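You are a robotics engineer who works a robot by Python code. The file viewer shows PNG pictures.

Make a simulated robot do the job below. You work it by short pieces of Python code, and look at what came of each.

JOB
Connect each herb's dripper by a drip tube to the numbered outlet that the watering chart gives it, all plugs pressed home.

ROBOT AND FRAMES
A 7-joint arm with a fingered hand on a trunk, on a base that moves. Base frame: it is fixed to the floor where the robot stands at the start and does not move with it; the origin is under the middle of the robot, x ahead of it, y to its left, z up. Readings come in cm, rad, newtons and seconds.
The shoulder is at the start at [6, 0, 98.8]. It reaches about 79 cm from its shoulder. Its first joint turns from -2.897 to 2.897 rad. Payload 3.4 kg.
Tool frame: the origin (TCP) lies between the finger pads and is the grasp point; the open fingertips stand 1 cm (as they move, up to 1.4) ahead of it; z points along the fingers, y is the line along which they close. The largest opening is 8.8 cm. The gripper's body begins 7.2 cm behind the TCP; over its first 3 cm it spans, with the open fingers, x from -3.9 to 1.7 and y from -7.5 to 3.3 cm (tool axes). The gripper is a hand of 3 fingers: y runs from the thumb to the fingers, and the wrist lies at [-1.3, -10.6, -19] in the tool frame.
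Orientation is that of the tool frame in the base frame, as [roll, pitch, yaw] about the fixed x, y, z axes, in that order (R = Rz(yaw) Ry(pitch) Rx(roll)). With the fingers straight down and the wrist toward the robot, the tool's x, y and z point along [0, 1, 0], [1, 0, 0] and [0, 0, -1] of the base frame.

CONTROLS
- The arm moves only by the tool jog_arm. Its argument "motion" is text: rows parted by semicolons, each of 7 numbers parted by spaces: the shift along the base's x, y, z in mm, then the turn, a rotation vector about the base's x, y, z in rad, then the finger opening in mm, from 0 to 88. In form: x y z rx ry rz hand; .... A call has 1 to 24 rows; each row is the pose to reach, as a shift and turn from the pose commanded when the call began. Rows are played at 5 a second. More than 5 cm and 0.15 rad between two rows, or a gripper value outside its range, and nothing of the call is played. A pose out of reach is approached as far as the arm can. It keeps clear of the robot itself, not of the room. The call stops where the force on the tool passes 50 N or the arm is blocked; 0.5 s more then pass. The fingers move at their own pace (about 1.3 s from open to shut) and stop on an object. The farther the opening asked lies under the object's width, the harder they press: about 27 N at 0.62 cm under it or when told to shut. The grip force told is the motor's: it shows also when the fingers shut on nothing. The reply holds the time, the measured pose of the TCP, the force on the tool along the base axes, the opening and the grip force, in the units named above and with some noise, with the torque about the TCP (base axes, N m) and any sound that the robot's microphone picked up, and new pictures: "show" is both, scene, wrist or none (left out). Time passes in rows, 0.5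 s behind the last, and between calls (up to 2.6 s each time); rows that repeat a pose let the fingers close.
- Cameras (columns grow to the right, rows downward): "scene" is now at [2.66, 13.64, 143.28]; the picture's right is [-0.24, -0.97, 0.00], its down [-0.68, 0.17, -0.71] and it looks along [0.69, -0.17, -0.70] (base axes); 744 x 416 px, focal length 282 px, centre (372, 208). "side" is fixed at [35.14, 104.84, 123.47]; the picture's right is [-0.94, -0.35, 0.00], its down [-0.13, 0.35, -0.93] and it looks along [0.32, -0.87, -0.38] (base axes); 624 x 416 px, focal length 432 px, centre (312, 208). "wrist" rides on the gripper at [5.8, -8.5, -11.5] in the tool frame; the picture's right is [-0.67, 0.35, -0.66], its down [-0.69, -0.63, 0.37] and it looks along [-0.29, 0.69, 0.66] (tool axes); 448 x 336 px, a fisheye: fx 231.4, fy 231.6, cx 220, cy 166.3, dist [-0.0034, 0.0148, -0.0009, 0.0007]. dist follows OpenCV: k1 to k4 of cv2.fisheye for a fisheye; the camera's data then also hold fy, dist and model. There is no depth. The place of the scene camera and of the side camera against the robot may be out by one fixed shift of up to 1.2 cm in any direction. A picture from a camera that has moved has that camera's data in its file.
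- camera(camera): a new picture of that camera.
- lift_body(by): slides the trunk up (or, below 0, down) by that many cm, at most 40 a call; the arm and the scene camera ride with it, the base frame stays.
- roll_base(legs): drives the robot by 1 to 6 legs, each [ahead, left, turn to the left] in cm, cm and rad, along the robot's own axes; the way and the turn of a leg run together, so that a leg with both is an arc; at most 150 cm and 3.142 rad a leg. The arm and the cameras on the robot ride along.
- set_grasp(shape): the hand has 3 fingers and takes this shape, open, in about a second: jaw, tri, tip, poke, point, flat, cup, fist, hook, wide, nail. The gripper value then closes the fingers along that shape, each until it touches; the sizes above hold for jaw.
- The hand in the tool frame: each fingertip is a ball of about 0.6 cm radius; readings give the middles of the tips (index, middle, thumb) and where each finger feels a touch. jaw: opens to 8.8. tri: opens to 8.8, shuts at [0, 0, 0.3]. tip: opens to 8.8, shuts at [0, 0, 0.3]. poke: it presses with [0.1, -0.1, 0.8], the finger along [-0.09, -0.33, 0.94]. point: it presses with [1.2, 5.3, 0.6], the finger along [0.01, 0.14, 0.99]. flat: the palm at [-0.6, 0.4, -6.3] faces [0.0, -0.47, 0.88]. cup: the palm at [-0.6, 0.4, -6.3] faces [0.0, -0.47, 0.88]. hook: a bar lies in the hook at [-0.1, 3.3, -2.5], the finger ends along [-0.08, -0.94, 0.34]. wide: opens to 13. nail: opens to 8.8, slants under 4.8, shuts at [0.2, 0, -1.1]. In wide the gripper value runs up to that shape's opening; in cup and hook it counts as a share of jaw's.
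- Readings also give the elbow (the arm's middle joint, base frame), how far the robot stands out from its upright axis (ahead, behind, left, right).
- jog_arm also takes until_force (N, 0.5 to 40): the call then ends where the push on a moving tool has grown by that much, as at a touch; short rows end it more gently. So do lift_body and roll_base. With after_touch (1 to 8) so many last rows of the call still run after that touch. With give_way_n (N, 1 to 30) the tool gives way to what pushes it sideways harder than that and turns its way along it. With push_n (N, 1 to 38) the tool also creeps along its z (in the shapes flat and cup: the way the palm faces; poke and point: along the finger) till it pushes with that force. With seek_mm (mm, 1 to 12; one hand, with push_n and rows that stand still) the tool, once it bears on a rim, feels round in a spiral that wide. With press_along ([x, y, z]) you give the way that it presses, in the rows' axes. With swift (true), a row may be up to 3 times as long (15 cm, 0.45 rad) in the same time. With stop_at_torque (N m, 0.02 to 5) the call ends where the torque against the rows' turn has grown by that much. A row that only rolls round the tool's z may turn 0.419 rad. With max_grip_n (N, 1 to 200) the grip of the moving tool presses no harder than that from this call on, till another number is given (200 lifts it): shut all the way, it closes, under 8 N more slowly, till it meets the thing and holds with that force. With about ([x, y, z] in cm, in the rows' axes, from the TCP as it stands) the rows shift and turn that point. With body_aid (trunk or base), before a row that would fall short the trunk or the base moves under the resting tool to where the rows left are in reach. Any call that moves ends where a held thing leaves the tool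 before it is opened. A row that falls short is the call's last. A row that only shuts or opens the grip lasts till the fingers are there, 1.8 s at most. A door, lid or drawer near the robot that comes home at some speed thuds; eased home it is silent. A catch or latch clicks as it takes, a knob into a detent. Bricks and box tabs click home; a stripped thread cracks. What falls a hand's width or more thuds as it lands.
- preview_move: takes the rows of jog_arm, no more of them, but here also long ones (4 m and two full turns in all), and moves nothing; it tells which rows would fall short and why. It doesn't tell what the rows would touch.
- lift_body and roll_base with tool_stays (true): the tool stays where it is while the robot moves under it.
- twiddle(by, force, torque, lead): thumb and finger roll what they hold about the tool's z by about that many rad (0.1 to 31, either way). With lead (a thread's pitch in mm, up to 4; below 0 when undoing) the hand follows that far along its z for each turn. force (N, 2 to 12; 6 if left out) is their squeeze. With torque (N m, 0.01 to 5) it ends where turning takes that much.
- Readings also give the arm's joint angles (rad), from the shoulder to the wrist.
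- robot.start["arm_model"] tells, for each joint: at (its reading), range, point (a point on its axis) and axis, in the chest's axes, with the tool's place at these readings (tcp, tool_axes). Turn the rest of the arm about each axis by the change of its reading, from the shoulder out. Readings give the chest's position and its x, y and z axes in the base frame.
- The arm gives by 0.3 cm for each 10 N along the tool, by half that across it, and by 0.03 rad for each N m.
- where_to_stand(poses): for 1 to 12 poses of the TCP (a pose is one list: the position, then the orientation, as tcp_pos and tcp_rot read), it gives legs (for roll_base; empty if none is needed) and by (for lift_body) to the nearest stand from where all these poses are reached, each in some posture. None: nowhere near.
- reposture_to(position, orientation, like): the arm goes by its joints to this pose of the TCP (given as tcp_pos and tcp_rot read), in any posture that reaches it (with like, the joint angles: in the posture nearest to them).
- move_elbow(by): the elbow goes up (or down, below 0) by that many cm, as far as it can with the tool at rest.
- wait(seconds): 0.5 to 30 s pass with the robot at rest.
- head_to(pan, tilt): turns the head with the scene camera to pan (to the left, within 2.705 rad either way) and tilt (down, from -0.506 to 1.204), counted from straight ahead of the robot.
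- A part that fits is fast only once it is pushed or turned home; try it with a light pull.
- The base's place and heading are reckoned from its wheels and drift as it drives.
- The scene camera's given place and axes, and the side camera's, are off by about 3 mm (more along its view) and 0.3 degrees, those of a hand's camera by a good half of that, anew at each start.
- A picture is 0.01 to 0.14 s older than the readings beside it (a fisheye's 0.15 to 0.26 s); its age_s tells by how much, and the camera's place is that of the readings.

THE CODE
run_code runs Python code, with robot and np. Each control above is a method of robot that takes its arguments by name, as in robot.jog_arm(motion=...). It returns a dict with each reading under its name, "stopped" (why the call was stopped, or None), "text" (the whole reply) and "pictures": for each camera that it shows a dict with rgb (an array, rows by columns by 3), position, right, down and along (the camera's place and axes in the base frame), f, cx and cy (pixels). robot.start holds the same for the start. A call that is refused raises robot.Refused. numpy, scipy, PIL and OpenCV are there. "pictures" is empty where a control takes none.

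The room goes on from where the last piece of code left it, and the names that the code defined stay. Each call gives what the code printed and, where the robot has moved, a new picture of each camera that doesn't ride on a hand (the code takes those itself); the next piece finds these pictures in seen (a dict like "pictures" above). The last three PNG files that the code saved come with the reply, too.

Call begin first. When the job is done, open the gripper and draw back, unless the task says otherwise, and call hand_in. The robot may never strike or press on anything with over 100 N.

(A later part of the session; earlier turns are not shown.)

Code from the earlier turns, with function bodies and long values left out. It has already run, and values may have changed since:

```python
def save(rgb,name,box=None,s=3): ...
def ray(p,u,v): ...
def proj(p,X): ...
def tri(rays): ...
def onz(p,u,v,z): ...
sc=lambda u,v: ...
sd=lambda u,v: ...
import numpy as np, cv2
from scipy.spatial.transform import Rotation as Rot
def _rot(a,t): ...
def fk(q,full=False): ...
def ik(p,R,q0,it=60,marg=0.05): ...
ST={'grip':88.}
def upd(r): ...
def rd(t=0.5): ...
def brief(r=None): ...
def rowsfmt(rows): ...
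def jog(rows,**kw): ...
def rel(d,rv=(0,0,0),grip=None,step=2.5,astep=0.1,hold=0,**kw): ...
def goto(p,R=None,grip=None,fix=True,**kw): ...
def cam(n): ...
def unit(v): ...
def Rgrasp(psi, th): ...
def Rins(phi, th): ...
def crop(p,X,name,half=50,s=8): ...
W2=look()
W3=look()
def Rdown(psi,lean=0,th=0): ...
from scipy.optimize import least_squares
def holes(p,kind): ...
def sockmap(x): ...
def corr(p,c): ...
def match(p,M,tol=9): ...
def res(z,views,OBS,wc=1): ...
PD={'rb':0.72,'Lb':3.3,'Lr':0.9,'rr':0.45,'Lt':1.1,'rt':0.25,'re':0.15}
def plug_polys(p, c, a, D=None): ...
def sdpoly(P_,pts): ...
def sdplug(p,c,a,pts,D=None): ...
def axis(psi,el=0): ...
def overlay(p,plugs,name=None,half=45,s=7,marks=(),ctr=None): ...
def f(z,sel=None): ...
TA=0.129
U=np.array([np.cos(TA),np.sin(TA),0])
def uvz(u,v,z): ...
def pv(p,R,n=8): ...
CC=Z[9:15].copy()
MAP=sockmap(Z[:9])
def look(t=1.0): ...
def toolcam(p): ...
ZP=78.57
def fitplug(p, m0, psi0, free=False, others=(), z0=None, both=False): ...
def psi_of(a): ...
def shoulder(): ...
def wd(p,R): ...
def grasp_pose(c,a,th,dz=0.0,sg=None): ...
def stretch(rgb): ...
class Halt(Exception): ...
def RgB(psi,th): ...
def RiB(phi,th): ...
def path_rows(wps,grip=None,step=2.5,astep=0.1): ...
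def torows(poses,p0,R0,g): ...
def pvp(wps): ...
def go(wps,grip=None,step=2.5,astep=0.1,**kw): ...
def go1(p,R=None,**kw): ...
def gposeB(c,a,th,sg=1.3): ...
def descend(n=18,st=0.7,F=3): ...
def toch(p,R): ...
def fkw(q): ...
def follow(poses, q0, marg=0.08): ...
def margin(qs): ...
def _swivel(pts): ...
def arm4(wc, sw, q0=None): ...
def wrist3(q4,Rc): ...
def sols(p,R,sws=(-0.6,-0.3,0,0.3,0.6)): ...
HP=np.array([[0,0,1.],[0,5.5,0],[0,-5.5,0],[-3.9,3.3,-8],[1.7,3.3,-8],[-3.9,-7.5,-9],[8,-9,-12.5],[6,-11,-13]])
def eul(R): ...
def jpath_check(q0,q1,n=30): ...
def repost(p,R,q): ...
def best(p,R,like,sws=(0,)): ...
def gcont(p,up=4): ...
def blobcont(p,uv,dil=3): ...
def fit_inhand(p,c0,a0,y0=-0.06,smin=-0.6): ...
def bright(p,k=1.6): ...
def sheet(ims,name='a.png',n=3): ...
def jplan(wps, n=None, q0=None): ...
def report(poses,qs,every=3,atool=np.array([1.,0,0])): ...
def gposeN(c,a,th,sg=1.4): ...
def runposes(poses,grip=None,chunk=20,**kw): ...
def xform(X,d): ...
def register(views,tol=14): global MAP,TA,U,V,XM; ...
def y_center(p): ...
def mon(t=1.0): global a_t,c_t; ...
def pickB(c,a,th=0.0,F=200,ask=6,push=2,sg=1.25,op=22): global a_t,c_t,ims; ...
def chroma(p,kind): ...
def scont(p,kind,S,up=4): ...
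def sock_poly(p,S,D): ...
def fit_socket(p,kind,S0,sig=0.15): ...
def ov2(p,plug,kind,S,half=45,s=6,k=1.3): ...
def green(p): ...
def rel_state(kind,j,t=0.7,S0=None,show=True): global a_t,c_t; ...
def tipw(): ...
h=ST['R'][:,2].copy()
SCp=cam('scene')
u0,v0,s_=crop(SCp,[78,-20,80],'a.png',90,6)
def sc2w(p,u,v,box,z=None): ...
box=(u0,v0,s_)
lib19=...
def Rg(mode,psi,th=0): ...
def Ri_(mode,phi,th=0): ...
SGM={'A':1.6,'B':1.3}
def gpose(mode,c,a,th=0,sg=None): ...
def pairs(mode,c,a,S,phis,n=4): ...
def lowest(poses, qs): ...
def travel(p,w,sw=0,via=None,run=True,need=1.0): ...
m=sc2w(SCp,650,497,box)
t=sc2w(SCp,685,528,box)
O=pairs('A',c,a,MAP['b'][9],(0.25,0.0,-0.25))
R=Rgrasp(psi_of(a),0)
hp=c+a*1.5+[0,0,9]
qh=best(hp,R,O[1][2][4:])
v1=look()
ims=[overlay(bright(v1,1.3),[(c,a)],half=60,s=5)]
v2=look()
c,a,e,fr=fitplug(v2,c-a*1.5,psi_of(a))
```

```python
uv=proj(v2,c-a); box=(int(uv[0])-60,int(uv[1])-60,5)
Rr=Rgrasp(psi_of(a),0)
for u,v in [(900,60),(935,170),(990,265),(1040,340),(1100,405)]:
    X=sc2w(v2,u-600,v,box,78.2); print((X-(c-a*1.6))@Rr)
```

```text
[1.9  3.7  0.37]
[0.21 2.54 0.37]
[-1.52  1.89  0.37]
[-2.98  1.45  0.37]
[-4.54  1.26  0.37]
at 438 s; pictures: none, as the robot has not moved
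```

```python
lib20=r'''
H={'mode':'A','touch':[]}
def note_touch(r):
    t=r.get('touch')
    if t and all(x is not None for x in t):
        t=np.array(t,float)
        if np.abs(t[:,2]-0.3).max()<0.45: H['touch'].append(t)
def cauchy_first(n,fs):
    def rho(z):
        f2=fs**2; r=np.empty((3,len(z))); t=1+z/f2
        r[0]=f2*np.log(t); r[1]=1/t; r[2]=-1/t**2/f2; r[0,n:]=z[n:]; r[1,n:]=1; r[2,n:]=0; return r
    return rho
def hand_pose(x):
    # x: point of the axis at the thumb (3), yaw, pitch -> front face centre, axis (tool frame)
    sgn=1 if H['mode']=='B' else -1
    a=unit([sgn,sgn*x[3],sgn*x[4]]); return np.array([0,x[1],x[2]])+a*x[0],a
def fit_hand(p,useimg=True):
    tc=toolcam(p); x=H['x'].copy(); xp=x.copy(); T=np.array(H['touch'][-8:]); n=0
    if len(T):
        w=0.8**np.arange(len(T))[::-1]; Tm=(T*w[:,None,None]).sum(0)/w.sum(); sT=0.06/np.sqrt(w.sum()**2/(w**2).sum())+0.02
        slope=(Tm[0,1]-Tm[1,1])/(Tm[0,0]-Tm[1,0]); yf=Tm[0,1]-slope*Tm[0,0]; yt=Tm[2,1]-slope*Tm[2,0]; y0=(yf+yt)/2
    else: y0,slope,sT=-0.13,0.04,0.1
    c,a=hand_pose(x)
    cont=blobcont(p,proj(tc,c-a*(0.2 if H['mode']=='B' else 2.5))) if useimg else np.zeros((0,2))
    for it in range(3):
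        c,a=hand_pose(x); u1=proj(tc,c); d=(proj(tc,c-a*2)-u1)/-2; L=np.linalg.norm(d)
        s_=(cont-u1)@d/L**2; t_=(cont-u1)@np.array([-d[1],d[0]])/L**2; wid=np.abs(t_)<[1.3,1.0,0.85][it]
        if H['mode']=='B': cs=cont[(s_>-0.6)&(s_<1.8)&wid]
        else: cs=cont[(s_<-x[0]-0.55)&(s_>-3.8)&wid]
        n=len(cs)
        if n<10: cs=cs[:0]; n=0
        def f(x):
            c,a=hand_pose(x); sd=sdplug(tc,c,a,cs)*0.6 if n else []
            return np.r_[sd,(x[1]-y0)/(sT*0.8),(x[3]-slope)/sT,(x[3]-0.04)/0.06,(x[2]-0.32)/0.07,(x[4]-xp[4])/0.12,(x[0]-xp[0])/0.15]
        s=least_squares(f,x,loss=cauchy_first(n,[2,0.7,0.35][it])); x=s.x
    H['x']=x; H['c'],H['a']=hand_pose(x); H['tip']=H['c']+H['a']*PD['Lt']
    H['q']=(round(float(np.median(np.abs(s.fun[:n])))/0.6,2) if n else None,n,round(y0,2),round(slope,2))
    return x
def mon(t=0.5,plants=False,show=True,n=1):
    for i in range(n-1): note_touch(rd(0.5))
    p=look(t); p['plants']=plants; r=ST['r']; note_touch(r); x=fit_hand(p)
    print('t %.0f w %.2f g %.1f'%(r['time_s'],r['width'],r['grip_force']),'x',x,'tip',H['tip'],H['q'],'' if r.get('touch') and all(t is not None for t in r['touch']) else ('TOUCH',r.get('touch')))
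    if show: ims.append(overlay(bright(toolcam(p),1.4),[(H['c'],H['a'])],half=36,s=5,ctr=np.array([0.6,0,0.3])))
    return p
def pick(mode,c,a,F=13,op=21,yoff=0.0,sg=None,push=2,refit=True):
    global ims
    gp,R=gpose(mode,c,a,0,sg); gp=gp+R[:,1]*yoff; c0,a0=c.copy(),a.copy(); m0=c-a*1.5
    r=go1(gp+[0,0,1.0],R,grip=op,step=1.5); p=look()
    if refit:
        c,a,e,fr=fitplug(p,c-a*1.5,psi_of(a)); print('fit',c-c0,round(psi_of(a)-psi_of(a0),3),round(e,2),round(fr,2))
        if np.linalg.norm(c-c0)>0.6 or abs(psi_of(a)-psi_of(a0))>0.12: ims=[overlay(bright(p,1.3),[(c,a)],half=50,s=6)]; sheet(ims,n=1); raise Halt('refit differs')
        if mode=='A': a=a0; c=c-a0*((c-c0)@a0)*0.5
    gp,R=gpose(mode,c,a,0,sg); gp=gp+R[:,1]*yoff
    d=gp-ST['p']; rv=Rot.from_matrix(R@ST['R'].T).as_rotvec()
    r=jog([[d[0]*10,d[1]*10,-2,*rv,op]]+[[d[0]*10,d[1]*10,-2-0.8*(i+1),*rv,op] for i in range(18)],until_force=2.5)
    p=look(0.5); dz=ST['p'][2]-gp[2]
    if refit:
        c2,a2,e,fr=fitplug(p,c-a*1.5,psi_of(a))
        if np.linalg.norm(c2-c)<0.5: c=c2
    c_t=(c-p['tp'])@p['tR']; a_t=a@p['tR']
    print('down dz %.2f'%dz,'tool',c_t,a_t,ST['r'].get('touch')); ims=[overlay(bright(p,1.4),[(c,a)],half=36,s=5,ctr=p['tp']+p['tR']@[0.6,0,0.3])]
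    if dz>0.38: sheet(ims,n=1); raise Halt('fingers stand on something')
    r=jog([[0,0,0,0,0,0,op]]*2+[[0,0,0,0,0,0,0]]*4,max_grip_n=F,push_n=push); print('shut',r['width'],r['grip_force'],r.get('touch'),r['stopped'])
    H.update(mode=mode,touch=[],x=np.array([abs(c_t[0]),-0.12,0.35,0.04,0.0]))
    r=rel([0,0,1.5],step=0.6); note_touch(r); mon(0.5,n=2)
    if ST['r']['width']<0.3: sheet(ims); raise Halt('no hold')
    return c,a
'''
exec(lib20)
c,a=pick('A',c,a,op=19,yoff=-0.1); mon(2); sheet(ims)
```

```text
fit [ 0.   -0.09  0.  ] -0.012 0.3 0.63
down dz 0.18 tool [-1.58 -0.22  0.47] [-1.    0.   -0.01] None
shut 0.48 12.1 [[0.56, 0.65, 0.41], [-0.87, 0.44, 0.37], [0.0, -0.55, 0.39]] None
STOP stopped in row 3: the held thing left the tool; the commanded pose is now the measured one
t 448 w 0.01 g 12.9 x [ 1.5  -0.14  0.33  0.03  0.03] tip [-2.56 -0.23  0.25] (6.75, 61, -0.13, 0.04) ('TOUCH', None)
Traceback (most recent call last):
  File "code62", line 71, in <module>
    c,a=pick('A',c,a,op=19,yoff=-0.1); mon(2); sheet(ims)
        ~~~~^^^^^^^^^^^^^^^^^^^^^^^^^
Halt: no hold
at 448 s; pictures: scene, side, a.png
```

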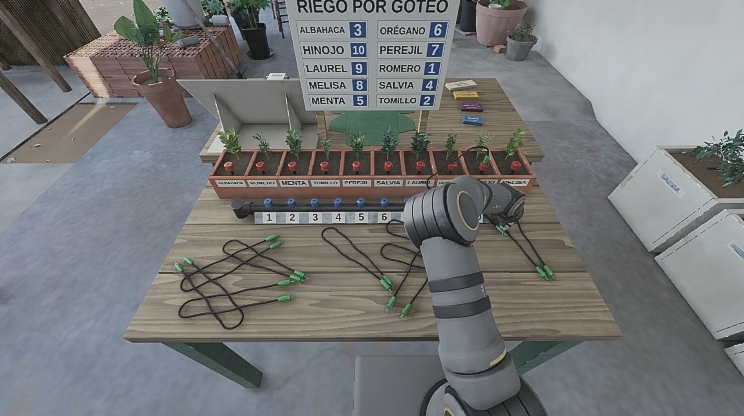

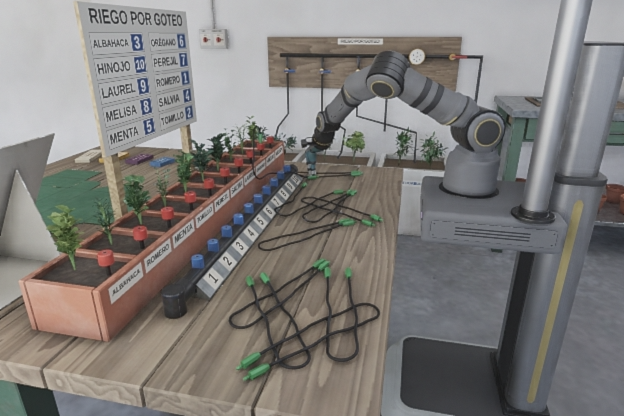

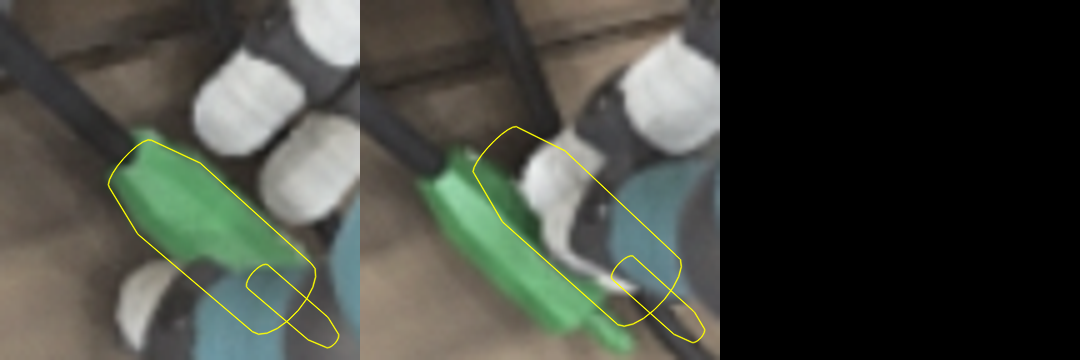

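```python
lib21=r'''
def pick(mode,c,a,F=13,op=21,yoff=0.0,sg=None,push=4,refit=True,F0=6):
    global ims
    gp,R=gpose(mode,c,a,0,sg); gp=gp+R[:,1]*yoff; c0,a0=c.copy(),a.copy()
    r=go1(gp+[0,0,1.0],R,grip=op,step=1.5); p=look()
    if refit:
        c,a,e,fr=fitplug(p,c-a*1.5,psi_of(a)); print('fit',c-c0,round(psi_of(a)-psi_of(a0),3),round(e,2),round(fr,2))
        if np.linalg.norm(c-c0)>0.6 or abs(psi_of(a)-psi_of(a0))>0.12: ims=[overlay(bright(p,1.3),[(c,a)],half=50,s=6)]; sheet(ims,n=1); raise Halt('refit differs')
        if mode=='A': a=a0; c=c-a0*((c-c0)@a0)*0.5
    gp,R=gpose(mode,c,a,0,sg); gp=gp+R[:,1]*yoff
    d=gp-ST['p']; rv=Rot.from_matrix(R@ST['R'].T).as_rotvec()
    r=jog([[d[0]*10,d[1]*10,-2,*rv,op]]+[[d[0]*10,d[1]*10,-2-0.8*(i+1),*rv,op] for i in range(18)],until_force=2.5)
    r=jog([[0,0,0,0,0,0,op]]*5,push_n=push)
    p=look(0.5); dz=ST['p'][2]-gp[2]
    if refit:
        c2,a2,e,fr=fitplug(p,c-a*1.5,psi_of(a))
        if np.linalg.norm(c2-c)<0.5: c=c2
    c_t=(c-p['tp'])@p['tR']; a_t=a@p['tR']
    print('down dz %.2f'%dz,'tool',c_t,a_t,ST['r']['mean force'],ST['r'].get('touch')); ims=[overlay(bright(p,1.4),[(c,a)],half=36,s=5,ctr=p['tp']+p['tR']@[0.6,0,0.3])]
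    if dz>0.33: sheet(ims,n=1); raise Halt('fingers stand on something')
    r=jog([[0,0,0,0,0,0,0]]*5,max_grip_n=F0,push_n=push); print('shut',r['width'],r['grip_force'],r.get('touch'),r['stopped'])
    H.update(mode=mode,touch=[],x=np.array([abs(c_t[0]),-0.12,0.35,0.04,0.0]))
    r=rel([0,0,1.2],step=0.6); note_touch(r); mon(0.5)
    if ST['r']['width']<0.3: sheet(ims); raise Halt('no hold')
    r=jog([[0,0,0,0,0,0,0]]*2,max_grip_n=F); note_touch(r); mon(0.5,n=2)
    if ST['r']['width']<0.3: sheet(ims); raise Halt('no hold')
    return c,a
def refind(c,a,mode,h=4.0,op=21):
    R=Rg(mode,psi_of(a)); hp=c+(a*1.5 if mode=='A' else -a*2.8)+[0,0,h]
    if ST['p'][2]<hp[2]-1: r=rel([0,0,hp[2]-ST['p'][2]],step=1.5,grip=op)
    r=go1(hp,R,grip=op); p=look(); c,a,e,fr=fitplug(p,c-a*1.5,psi_of(a)); print('refind',c,round(psi_of(a),3),round(e,2),round(fr,2))
    overlay(bright(p,1.3),[(c,a)],'b.png',half=70,s=4); return c,a
'''
exec(lib21)
c,a=refind(c,a,'A',op=19)
c,a=pick('A',c,a,op=19,yoff=-0.05); mon(2); sheet(ims)
```

```text
refind [ 81.7  -27.71  78.57] -2.495 0.14 0.99
fit [ 0.02 -0.01  0.  ] -0.006 0.28 0.65
down dz 0.38 tool [-1.54  0.02  0.68] [-1.  0.  0.] [-0.55, 0.1, 3.81] None
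Traceback (most recent call last):
  File "code63", line 37, in <module>
    c,a=pick('A',c,a,op=19,yoff=-0.05); mon(2); sheet(ims)
        ~~~~^^^^^^^^^^^^^^^^^^^^^^^^^^
Halt: fingers stand on something
at 459 s; pictures: scene, side, b.png, a.png
```

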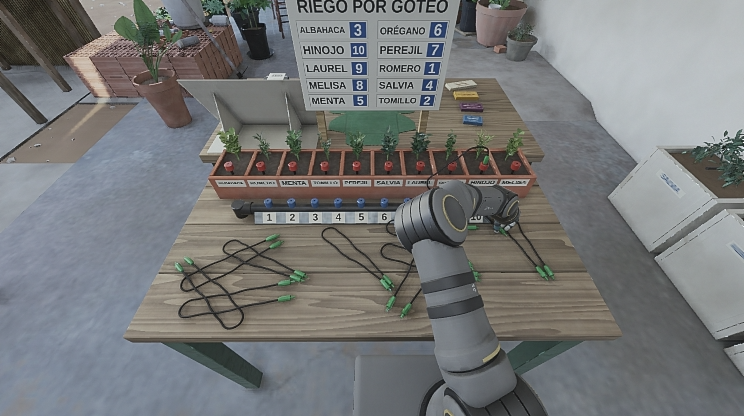

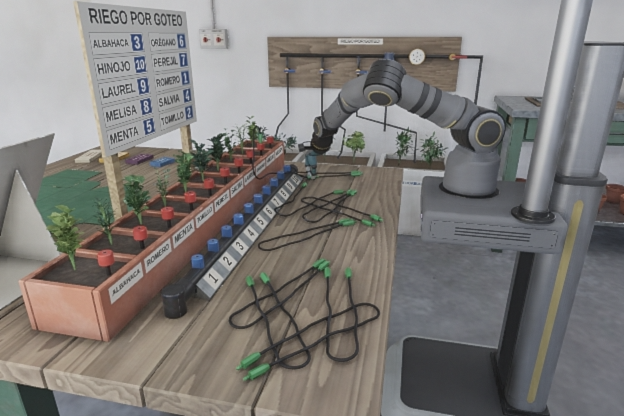

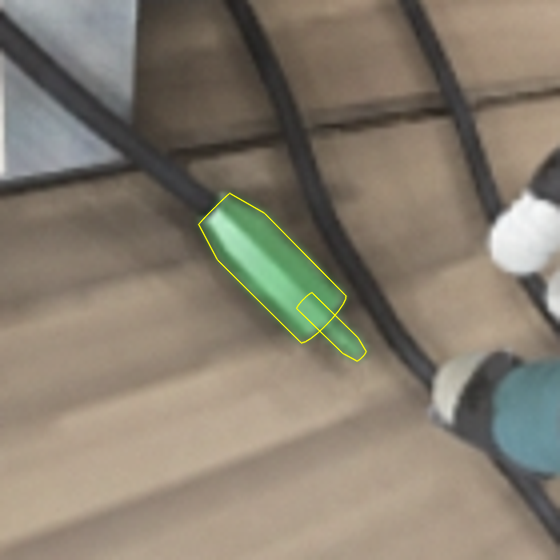

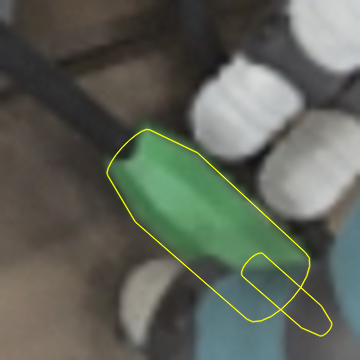

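```python
Ms=[]
for i in range(6):
    r=rd(0.5); Ms.append(np.r_[r['moment'],r['mean force']])
Ms=np.mean(Ms,0); print(Ms, r.get('touch'), r['fingertips'])
off=np.array([-Ms[1],Ms[0],0])/Ms[5]*100; print('contact offset base',off,'tool',off@ST['R'])
save(bright(ST['w'],1.4)['rgb'],'a.png',None,3)
```

```text
[-0.08 -0.01  0.01  0.18  0.17  3.29] None [[0.55, 1.49, 0.4], [-0.86, 1.46, 0.31], [0.04, -1.58, 0.18]]
contact offset base [ 0.2  -2.53  0.  ] tool [-1.36  2.14  0.02]
at 462 s; pictures: scene, side, a.png
```

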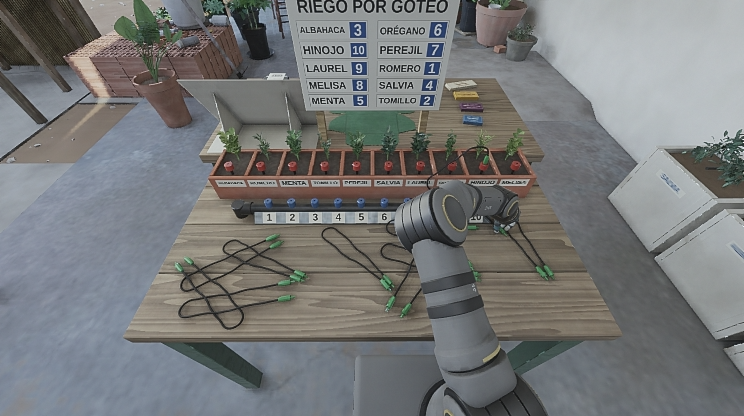

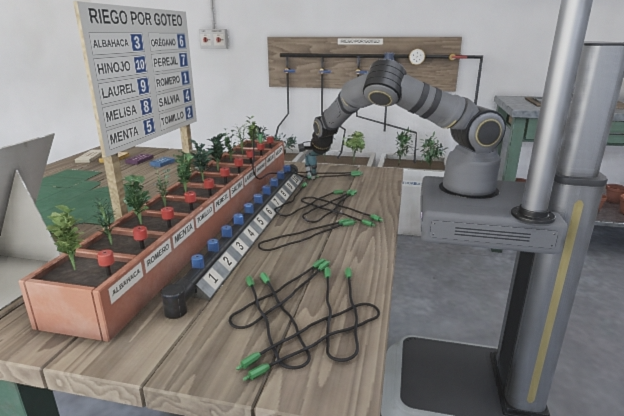

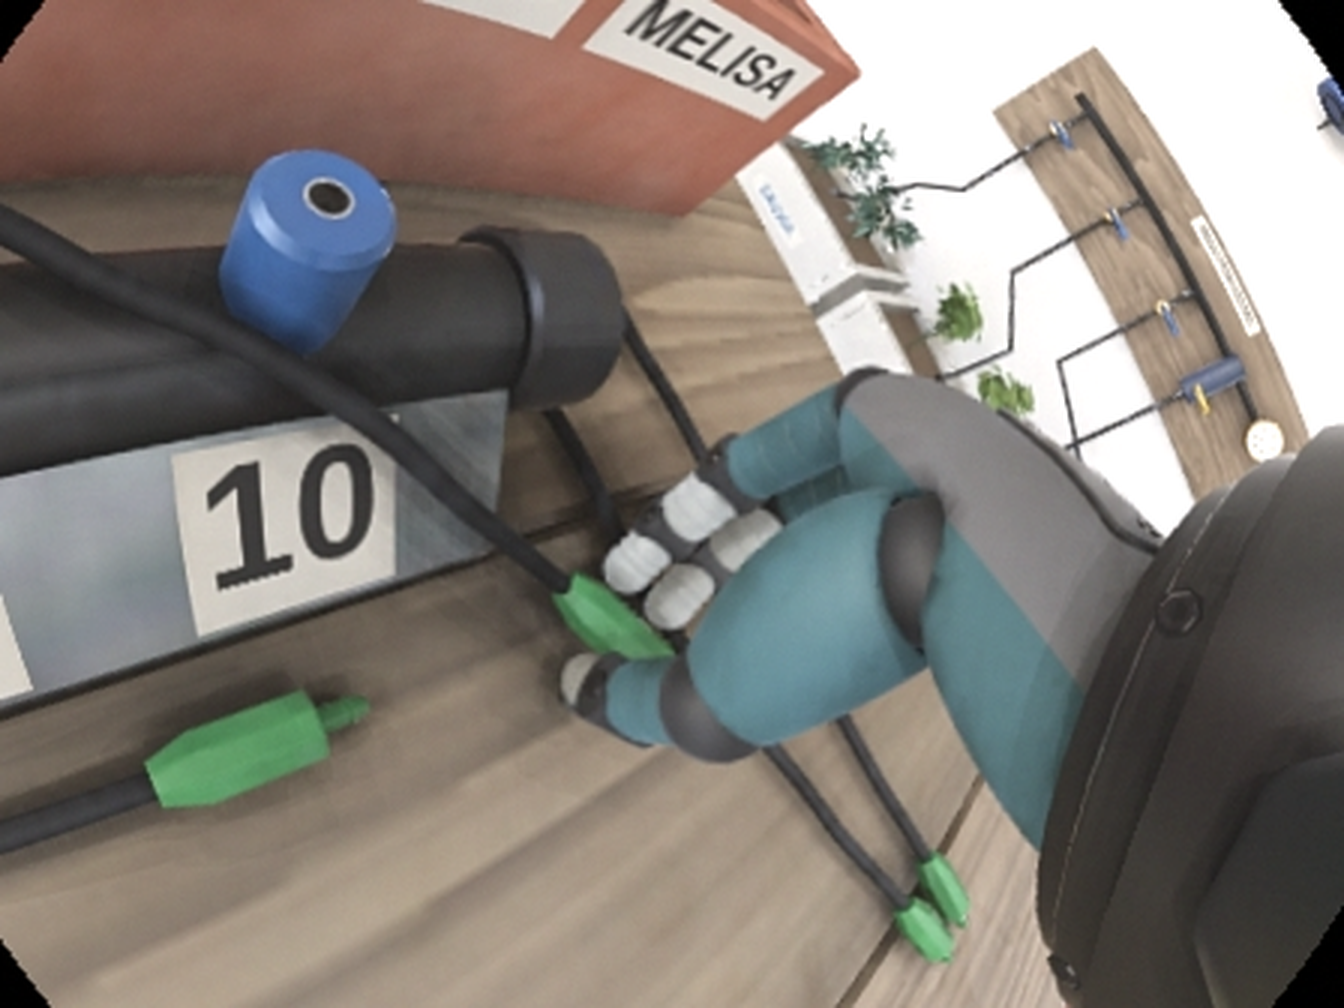

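```python
Y=ST['R'][:,1].copy()
r=rel([0,0,0.35]); r=rel(-Y*1.7,step=0.4); r=rel(Y*0.4+[0,0,0.2],step=0.4)
c=c-Y*1.2
c,a=refind(c,a,'A',op=19)
c,a=pick('A',c,a,op=20); mon(2); sheet(ims)
```

```text
refind [ 81.39 -26.72  78.57] -2.654 0.14 0.99
fit [-0.07  0.1   0.  ] -0.03 0.3 0.66
down dz 0.08 tool [-1.67  0.06  0.37] [-1.   -0.   -0.01] [-0.06, 0.09, 3.09] [[0.84, 1.8, 0.97], None, [0.37, -2.4, 0.98]]
shut 2.06 0.1 [[0.79, 1.69, 1.0], None, [0.32, -1.85, 0.98]] None
t 484 w 2.06 g 0.0 x [ 1.53 -0.2   0.37  0.01  0.1 ] tip [-2.58 -0.23  0.1 ] (4.56, 57, -0.13, 0.04) ('TOUCH', None)
t 486 w 2.06 g 0.0 x [ 1.4  -0.32  0.42 -0.03  0.33] tip [-2.34 -0.25 -0.36] (1.11, 57, -0.13, 0.04) ('TOUCH', None)
t 488 w 2.06 g 0.1 x [ 1.35 -0.28  0.39 -0.01  0.46] tip [-2.19 -0.26 -0.63] (1.02, 57, -0.13, 0.04) ('TOUCH', None)
at 488 s; pictures: scene, side, b.png, a.png
```

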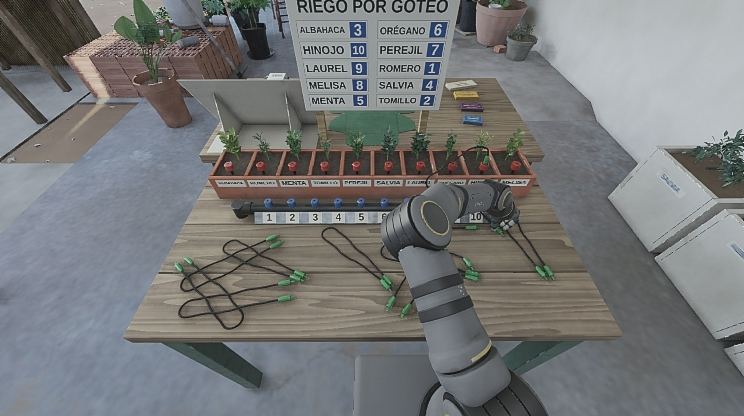

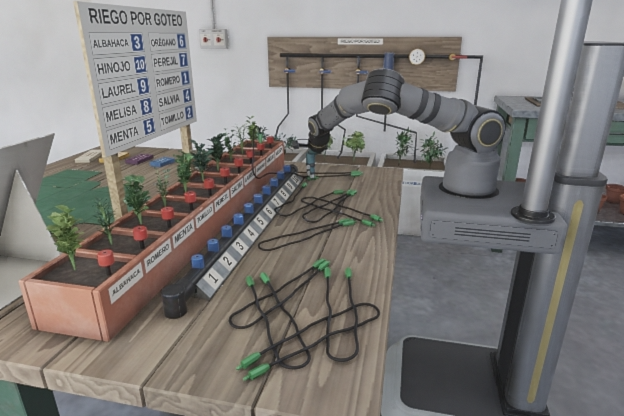

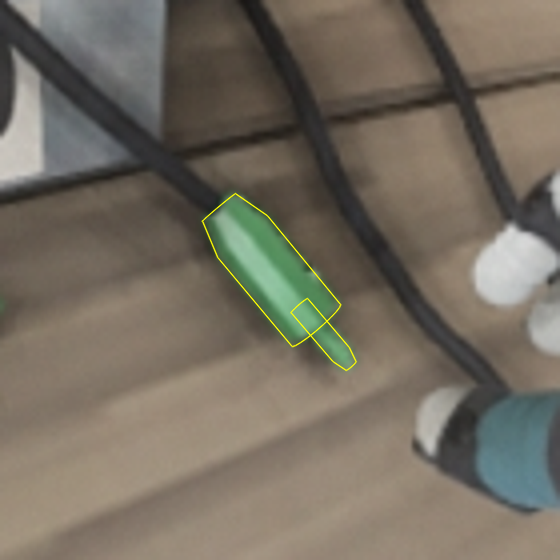

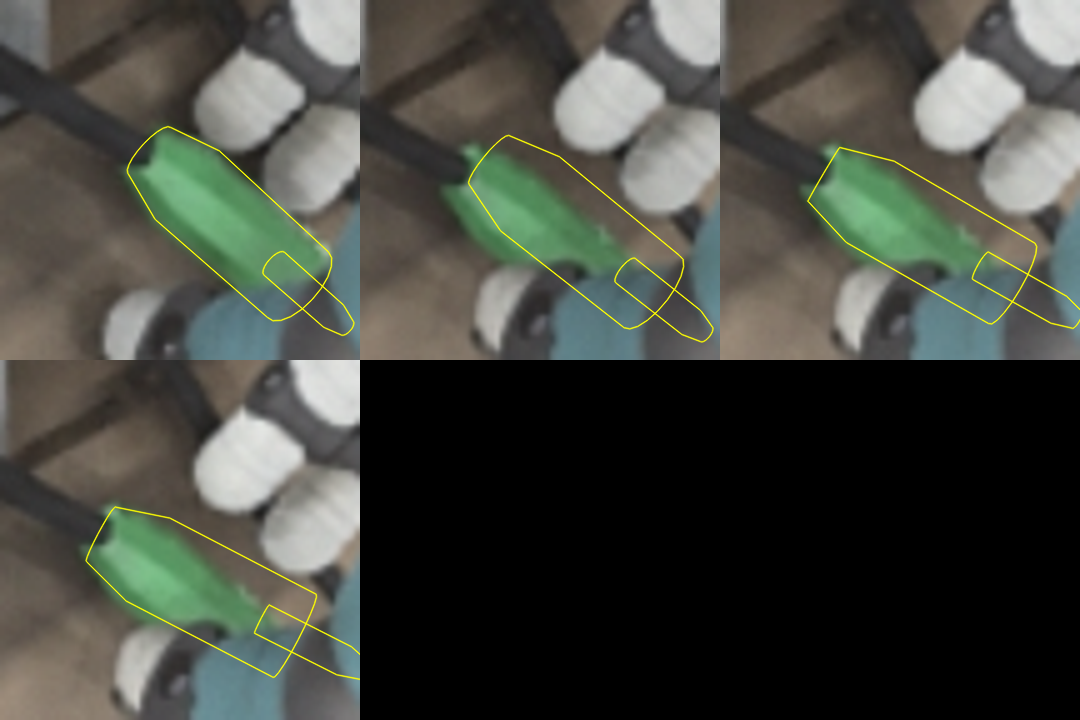

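```python
lib22=r'''
def pick(mode,c,a,F=13,op=21,yoff=0.0,sg=None,push=2,refit=True,F0=9,dzmax=0.33):
    global ims
    gp,R=gpose(mode,c,a,0,sg); gp=gp+R[:,1]*yoff; c0,a0=c.copy(),a.copy()
    r=go1(gp+[0,0,1.0],R,grip=op,step=1.5); p=look()
    if refit:
        c,a,e,fr=fitplug(p,c-a*1.5,psi_of(a)); print('fit',c-c0,round(psi_of(a)-psi_of(a0),3),round(e,2),round(fr,2))
        if np.linalg.norm(c-c0)>0.6 or abs(psi_of(a)-psi_of(a0))>0.12: ims=[overlay(bright(p,1.3),[(c,a)],half=50,s=6)]; sheet(ims,n=1); raise Halt('refit differs')
        if mode=='A': a=a0; c=c-a0*((c-c0)@a0)*0.5
    gp,R=gpose(mode,c,a,0,sg); gp=gp+R[:,1]*yoff
    d=gp-ST['p']; rv=Rot.from_matrix(R@ST['R'].T).as_rotvec()
    r=jog([[d[0]*10,d[1]*10,-2,*rv,op]]+[[d[0]*10,d[1]*10,-2-0.8*(i+1),*rv,op] for i in range(18)],until_force=2.5); t1=r.get('touch')
    p=look(0.5); dz=ST['p'][2]-gp[2]; t2=ST['r'].get('touch')
    ontable=any(x is not None and x[2]>0.85 for t in (t1,t2) if t for x in t)
    if not ontable:
        r=jog([[0,0,0,0,0,0,op]]*4,push_n=2); t1=r.get('touch'); p=look(0.5); dz=ST['p'][2]-gp[2]; t2=ST['r'].get('touch')
        ontable=any(x is not None and x[2]>0.85 for t in (t1,t2) if t for x in t)
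    if refit:
        c2,a2,e,fr=fitplug(p,c-a*1.5,psi_of(a))
        if np.linalg.norm(c2-c)<0.5: c=c2
    c_t=(c-p['tp'])@p['tR']; a_t=a@p['tR']
    print('down dz %.2f'%dz,'tool',c_t,a_t,ST['r']['mean force'],t1,t2); ims=[overlay(bright(p,1.4),[(c,a)],half=36,s=5,ctr=p['tp']+p['tR']@[0.6,0,0.3])]
    if dz>dzmax or not ontable: sheet(ims,n=1); raise Halt('fingers stand on something')
    r=jog([[0,0,0,0,0,0,op]]*2+[[0,0,0,0,0,0,0]]*4,max_grip_n=F0,push_n=push); print('shut',r['width'],r['grip_force'],r.get('touch'),r['stopped'])
    if r['width']>1.3: sheet(ims,n=1); raise Halt('did not shut')
    H.update(mode=mode,touch=[],x=np.array([abs(c_t[0]),-0.12,0.35,0.04,0.0]))
    r=rel([0,0,1.2],step=0.6); note_touch(r); mon(0.5)
    if ST['r']['width']<0.2: sheet(ims); raise Halt('no hold')
    r=jog([[0,0,0,0,0,0,0]]*2,max_grip_n=F); note_touch(r); mon(0.5,n=2)
    if ST['r']['width']<0.2: sheet(ims); raise Halt('no hold')
    return c,a
'''
exec(lib22)
c,a=refind(c,a,'A',op=24)
c,a=pick('A',c,a,op=20); mon(2); sheet(ims)
```

```text
refind [ 81.41 -26.78  78.57] -2.612 0.14 0.96
fit [-0.04  0.06  0.  ] -0.016 0.31 0.63
down dz -0.01 tool [-1.46 -0.08  0.3 ] [-1.  0.  0.] [0.05, 0.29, 1.04] [[0.81, 1.66, 1.03], None, None] [[0.81, 1.52, 1.0], None, None]
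shut 0.89 9.0 [[0.58, 0.39, 0.39], [-0.81, 0.41, 0.3], [0.0, -0.74, 0.16]] None
t 503 w 0.88 g 8.9 x [ 1.47 -0.26  0.35  0.    0.09] tip [-2.52 -0.27  0.11] (0.23, 52, np.float64(-0.24), np.float64(-0.01)) 
t 504 w 0.69 g 13.2 x [ 1.49 -0.23  0.35 -0.01  0.14] tip [-2.52 -0.19  0.  ] (0.43, 50, np.float64(-0.21), np.float64(-0.05)) 
t 506 w 0.69 g 12.6 x [ 1.49 -0.21  0.35 -0.01  0.17] tip [-2.51 -0.18 -0.09] (0.52, 50, np.float64(-0.19), np.float64(-0.04))
at 506 s; pictures: scene, side, b.png, a.png
```

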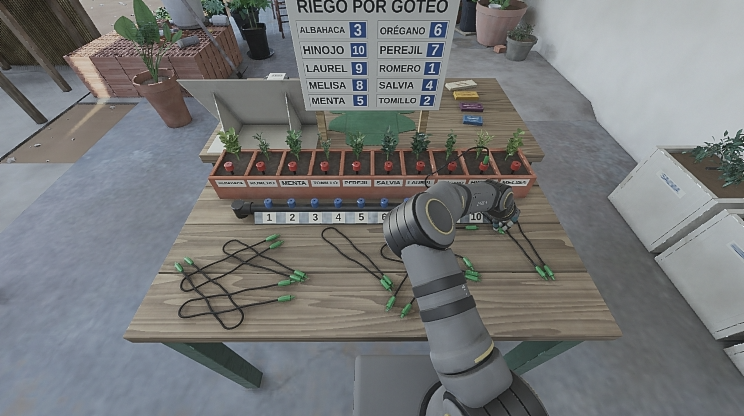

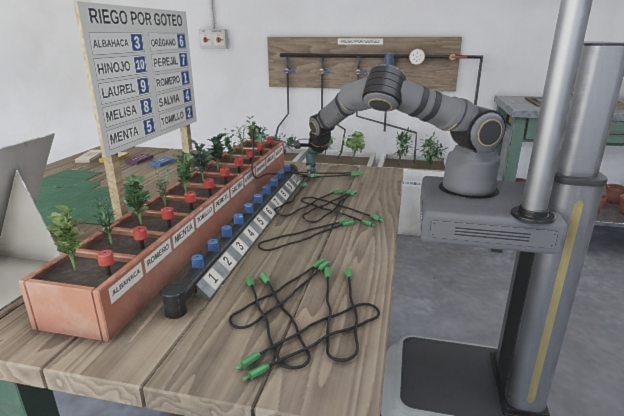

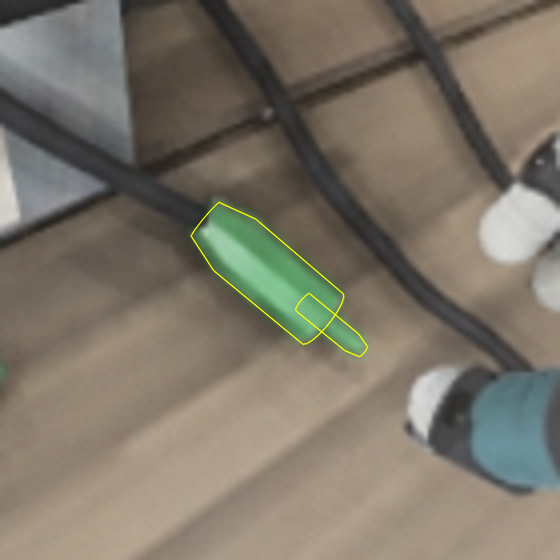

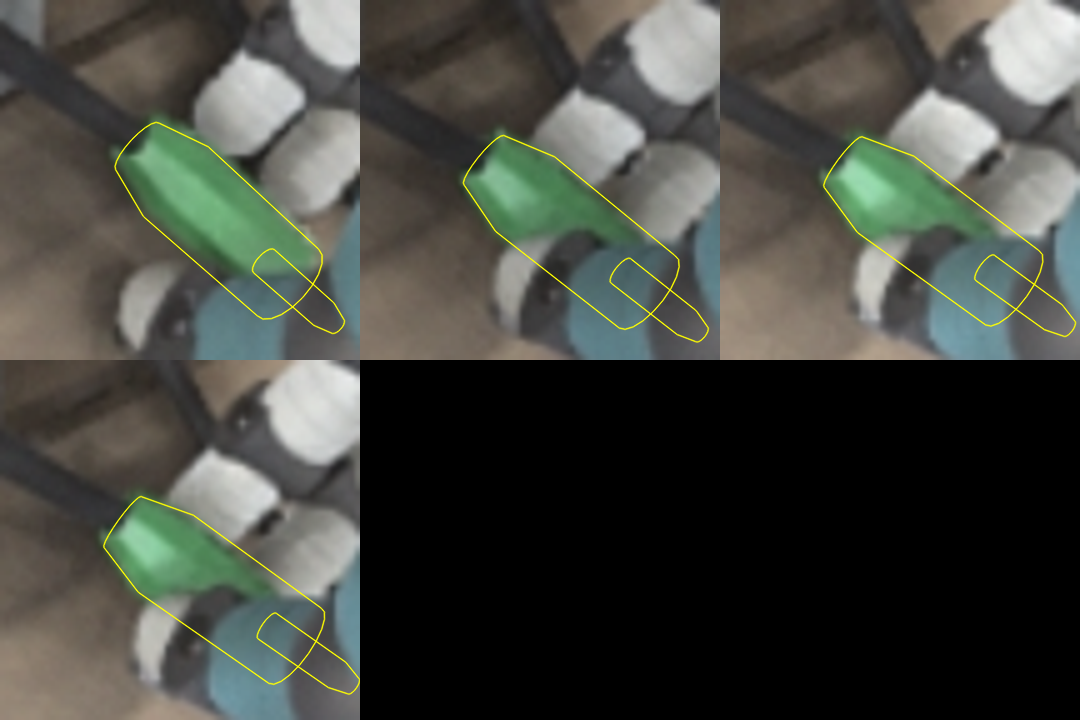

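```python
items=[]
for vv,m0,ps in ((v1,[82.8,-26.9],-2.43),(v2,[82.8,-26.9],-2.43),(corr(W2,CC),[62.3,-30.9],-1.38),(corr(W2,CC),[58.3,-31.7],-1.38),(corr(W3,CC),[62.3,-30.9],-1.38),(corr(W3,CC),[58.3,-31.7],-1.38)):
    cc,aa,e,fr=fitplug(vv,m0,ps); cs=blobcont(vv,proj(vv,cc-aa*1.5)); items.append((vv,cs,np.r_[cc[:2],psi_of(aa)]))
keys=list(PD)
def f(z):
    D=dict(zip(keys,z[:7])); return np.concatenate([sdplug(vv,np.r_[z[7+3*i:9+3*i],ZP],axis(z[9+3*i]),cs,D) for i,(vv,cs,_) in enumerate(items)])
s4=least_squares(f,np.r_[[PD[k] for k in keys],np.concatenate([it[2] for it in items])],loss='cauchy',f_scale=0.3)
print(PD); PD.update(dict(zip(keys,[float(v) for v in s4.x[:7]]))); print(PD,np.median(np.abs(s4.fun)))
lib23=lib20[lib20.index('def fit_hand'):lib20.index('def mon')].replace("else: cs=cont[(s_<-x[0]-0.55)&(s_>-3.8)&wid]",
"""else:
            side=np.sign((proj(tc,c+np.array([0,0.5,0]))-u1)@np.array([-d[1],d[0]]))
            cs=cont[((s_<-x[0]-0.6)|((t_*side>0.4)&(s_<-0.7)))&(s_>-3.8)&wid&~((np.abs(t_)<0.3)&(s_<-2.4))]""").replace("H['x']=x;","H['cs']=cs; H['x']=x;")
exec(lib23)
p=ST['w']; H['x']=np.array([1.5,-0.2,0.35,0,0.05]); print(fit_hand(p),H['tip'],H['q'])
im=overlay(bright(toolcam(p),1.4),[(H['c'],H['a'])],half=30,s=12,ctr=np.array([0.3,0,0.3])); uv=proj(toolcam(p),np.array([0.3,0,0.3]))
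for q_ in H['cs']: cv2.circle(im,tuple(((q_-[int(uv[0])-30,int(uv[1])-30]+.5)*12).astype(int)),2,(255,0,0),-1)
sheet([im],n=1)
```

```text
{'rb': np.float64(0.6387771734448374), 'Lb': np.float64(2.9634590178886264), 'Lr': np.float64(0.7241856706848684), 'rr': np.float64(0.4213863641557284), 'Lt': np.float64(1.0615691315086273), 'rt': np.float64(0.21686530608479238), 're': np.float64(0.1347977133064709)}
{'rb': 0.6291182341146835, 'Lb': 2.9611736168515246, 'Lr': 0.7300324680160354, 'rr': 0.4123217521845986, 'Lt': 1.0801792934876762, 'rt': 0.22198501572240167, 're': 0.14002500028312678} 0.12538170380512864
[ 1.45 -0.23  0.42 -0.01  0.07] [-2.53 -0.2   0.26] (0.27, 57, np.float64(-0.19), np.float64(-0.04))
at 506 s; pictures: a.png
```

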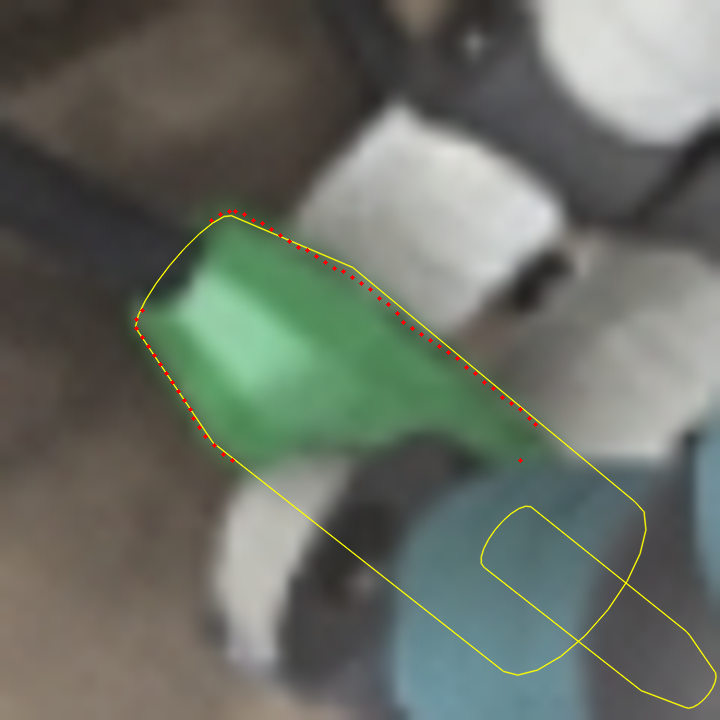

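```python
lib24=r'''
def ins_pose(S,phi,up=0.0,back=0.0,tiltmax=0.1):
    # hand pose that sets the plug upright (as far as tiltmax allows) with its tip at S+up
    R=Ri_(H['mode'],TA+phi,0); a=R@H['a']; rv=np.cross(a,[0,0,-1.]); n=np.linalg.norm(rv)
    if n>1e-6: R=Rot.from_rotvec(rv/n*min(np.arcsin(n),tiltmax)).as_matrix()@R
    return S+[0,0,up]-axis(TA+phi)*back-R@H['tip'],R
def plan_carry(S,phi,like=None,vias=None,up=4.5,back=2.5,lift=7,show=4,sw=0.0):
    tp,R=ins_pose(S,phi,up,back); w0=ST['q'][4:]; sw0=_swivel(fk(ST['q'],True)[2])
    qi=best(tp,R,w0 if like is None else like,(sw,)); w1=qi[4:]
    p1=ST['p']+[0,0,lift]
    if vias is None:
        mid=(p1+tp)/2; mid[2]=max(p1[2],tp[2])+2; vias=[mid]
    wps=[(p1,w0,sw0)]+[(v,w0+(w1-w0)*(i+1)/(len(vias)+1),sw0+(sw-sw0)*(i+1)/(len(vias)+1)) for i,v in enumerate(vias)]+[(tp,w1,sw)]
    poses,qs=jplan(wps); poses[-1]=(tp,R)
    if show: report(poses,qs,show,H['a']); print('clear',lowest(poses[4:-3],qs[4:-3]))
    n=len(poses); print(pvp([poses[i] for i in (3,n//4+2,n//2+1,3*n//4,-1)]))
    return poses
'''
exec(lib24)
print(ST['q'],_swivel(fk(ST['q'],True)[2]))
for q,sw,m in sols(*ins_pose(MAP['b'][9],0.25,4.5,2.5)): print(q,sw,round(m,2))
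poses=plan_carry(MAP['b'][9],0.25,vias=[uvz(76,-35,91)],sw=-0.3)
```

```text
[-0.47  1.12 -1.08  1.65  0.81  0.48  0.43] -0.9194831856709186
[-0.31  0.98 -0.68  2.09  0.27 -1.28  2.1 ] -0.6 0.48
[-0.    0.84 -0.38  2.09  0.15 -1.33  1.86] -0.3 0.48
[ 0.37  0.79  0.    2.09  0.03 -1.35  1.61] 0 0.48
[ 0.75  0.84  0.38  2.09 -0.1  -1.34  1.37] 0.3 0.48
[ 1.05  0.98  0.68  2.09 -0.22 -1.3   1.13] 0.6 0.48
0 [ 82.74 -26.01  81.79] plug [-0.86 -0.5   0.05] low 80.8 [-0.51  1.08 -1.12  1.68  0.81  0.48  0.43]
4 [ 82.28 -25.95  87.48] plug [-0.89 -0.46 -0.07] low 86.5 [-0.65  0.96 -1.23  1.83  0.78  0.39  0.51]
8 [ 81.14 -25.72  89.04] plug [-0.87 -0.4  -0.3 ] low 87.7 [-0.76  0.83 -1.21  2.06  0.65  0.03  0.79]
12 [ 80.   -25.49  90.61] plug [-0.76 -0.36 -0.55] low 89.0 [-0.78  0.71 -1.16  2.25  0.52 -0.33  1.07]
16 [ 81.65 -24.04  91.06] plug [-0.54 -0.32 -0.78] low 89.8 [-0.58  0.66 -0.93  2.29  0.38 -0.69  1.36]
20 [ 84.23 -22.19  91.15] plug [-0.25 -0.18 -0.95] low 88.2 [-0.24  0.71 -0.6   2.22  0.25 -1.06  1.64]
23 [ 86.17 -20.8   91.21] plug [-0. -0. -1.] low 83.8 [-0.    0.84 -0.38  2.09  0.15 -1.33  1.86]
clear 0.6
every row is in reach
at 506 s; pictures: scene, side
```

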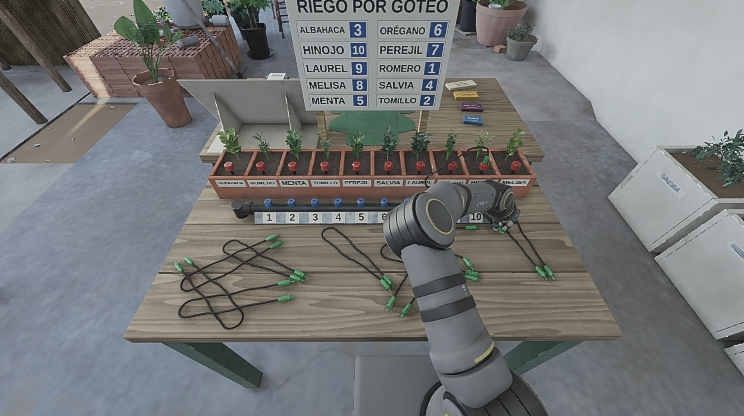

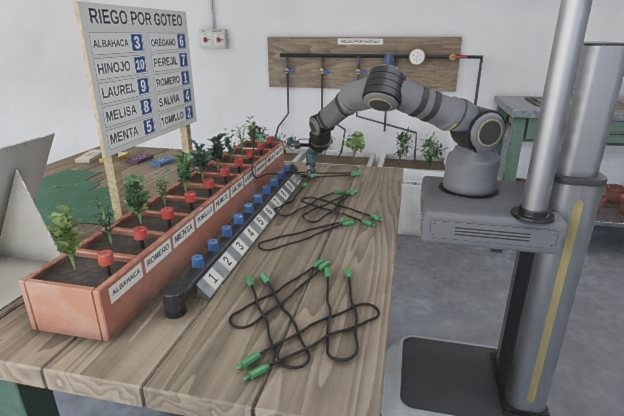

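```python
lib25=r'''
def ins_pose(S,phi,up=0.0,back=0.0,tiltmax=0.12):
    sgn=1 if H['mode']=='B' else -1; a=H['a']; blue=S[2]<87
    th=float(np.clip(np.arcsin(a[2]),(0.0 if blue else -0.05),tiltmax+0.1))
    if blue and H['mode']=='B': th=max(th,0.12)
    R=Ri_(H['mode'],TA+phi,th); R=R@Rot.from_rotvec([0,0,-np.clip(a[1]*sgn,-0.05,0.05)*0.7]).as_matrix()
    return S+[0,0,up]-axis(TA+phi)*back-R@H['tip'],R
'''
exec(lib25)
poses=plan_carry(MAP['b'][9],0.25,vias=[uvz(76,-35,91.5)],sw=-0.3,show=0)
ims=[]
runposes(poses[:14]); mon(0.5)
runposes(poses[14:]); p=mon(0.7,n=3); brief()
sheet(ims); save(bright(p,1.2)['rgb'],'b.png',None,3)
```

```text
every row is in reach
t 510 w 0.60 g 13.1 x [ 1.38 -0.23  0.42 -0.01  0.08] tip [-2.45 -0.21  0.22] (0.4, 63, np.float64(-0.19), np.float64(-0.03)) 
t 514 w 0.60 g 12.9 x [ 1.33 -0.24  0.43  0.01  0.12] tip [-2.4  -0.26  0.15] (0.41, 62, np.float64(-0.2), np.float64(-0.0)) 
{'stopped': None, 'tcp_pos': [86.43, -20.82, 91.24], 'tcp_rot': [-1.22, -1.566, -1.55], 'wrist_force': [-0.1, -0.3, -0.8], 'moment': [-0.01, 0.0, 0.0], 'width': 0.6, 'grip_force': 12.9, 'joint angles': [-0.065, 0.82, -0.443, 2.094, 0.147, -1.246, 1.85]} {'mean force': [-0.18, 0.12, 0.21], 'touch': [[0.56, 0.46, 0.35], [-0.83, 0.36, 0.31], [0.1, -0.85, 0.16]]}
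at 514 s; pictures: scene, side, a.png, b.png
```

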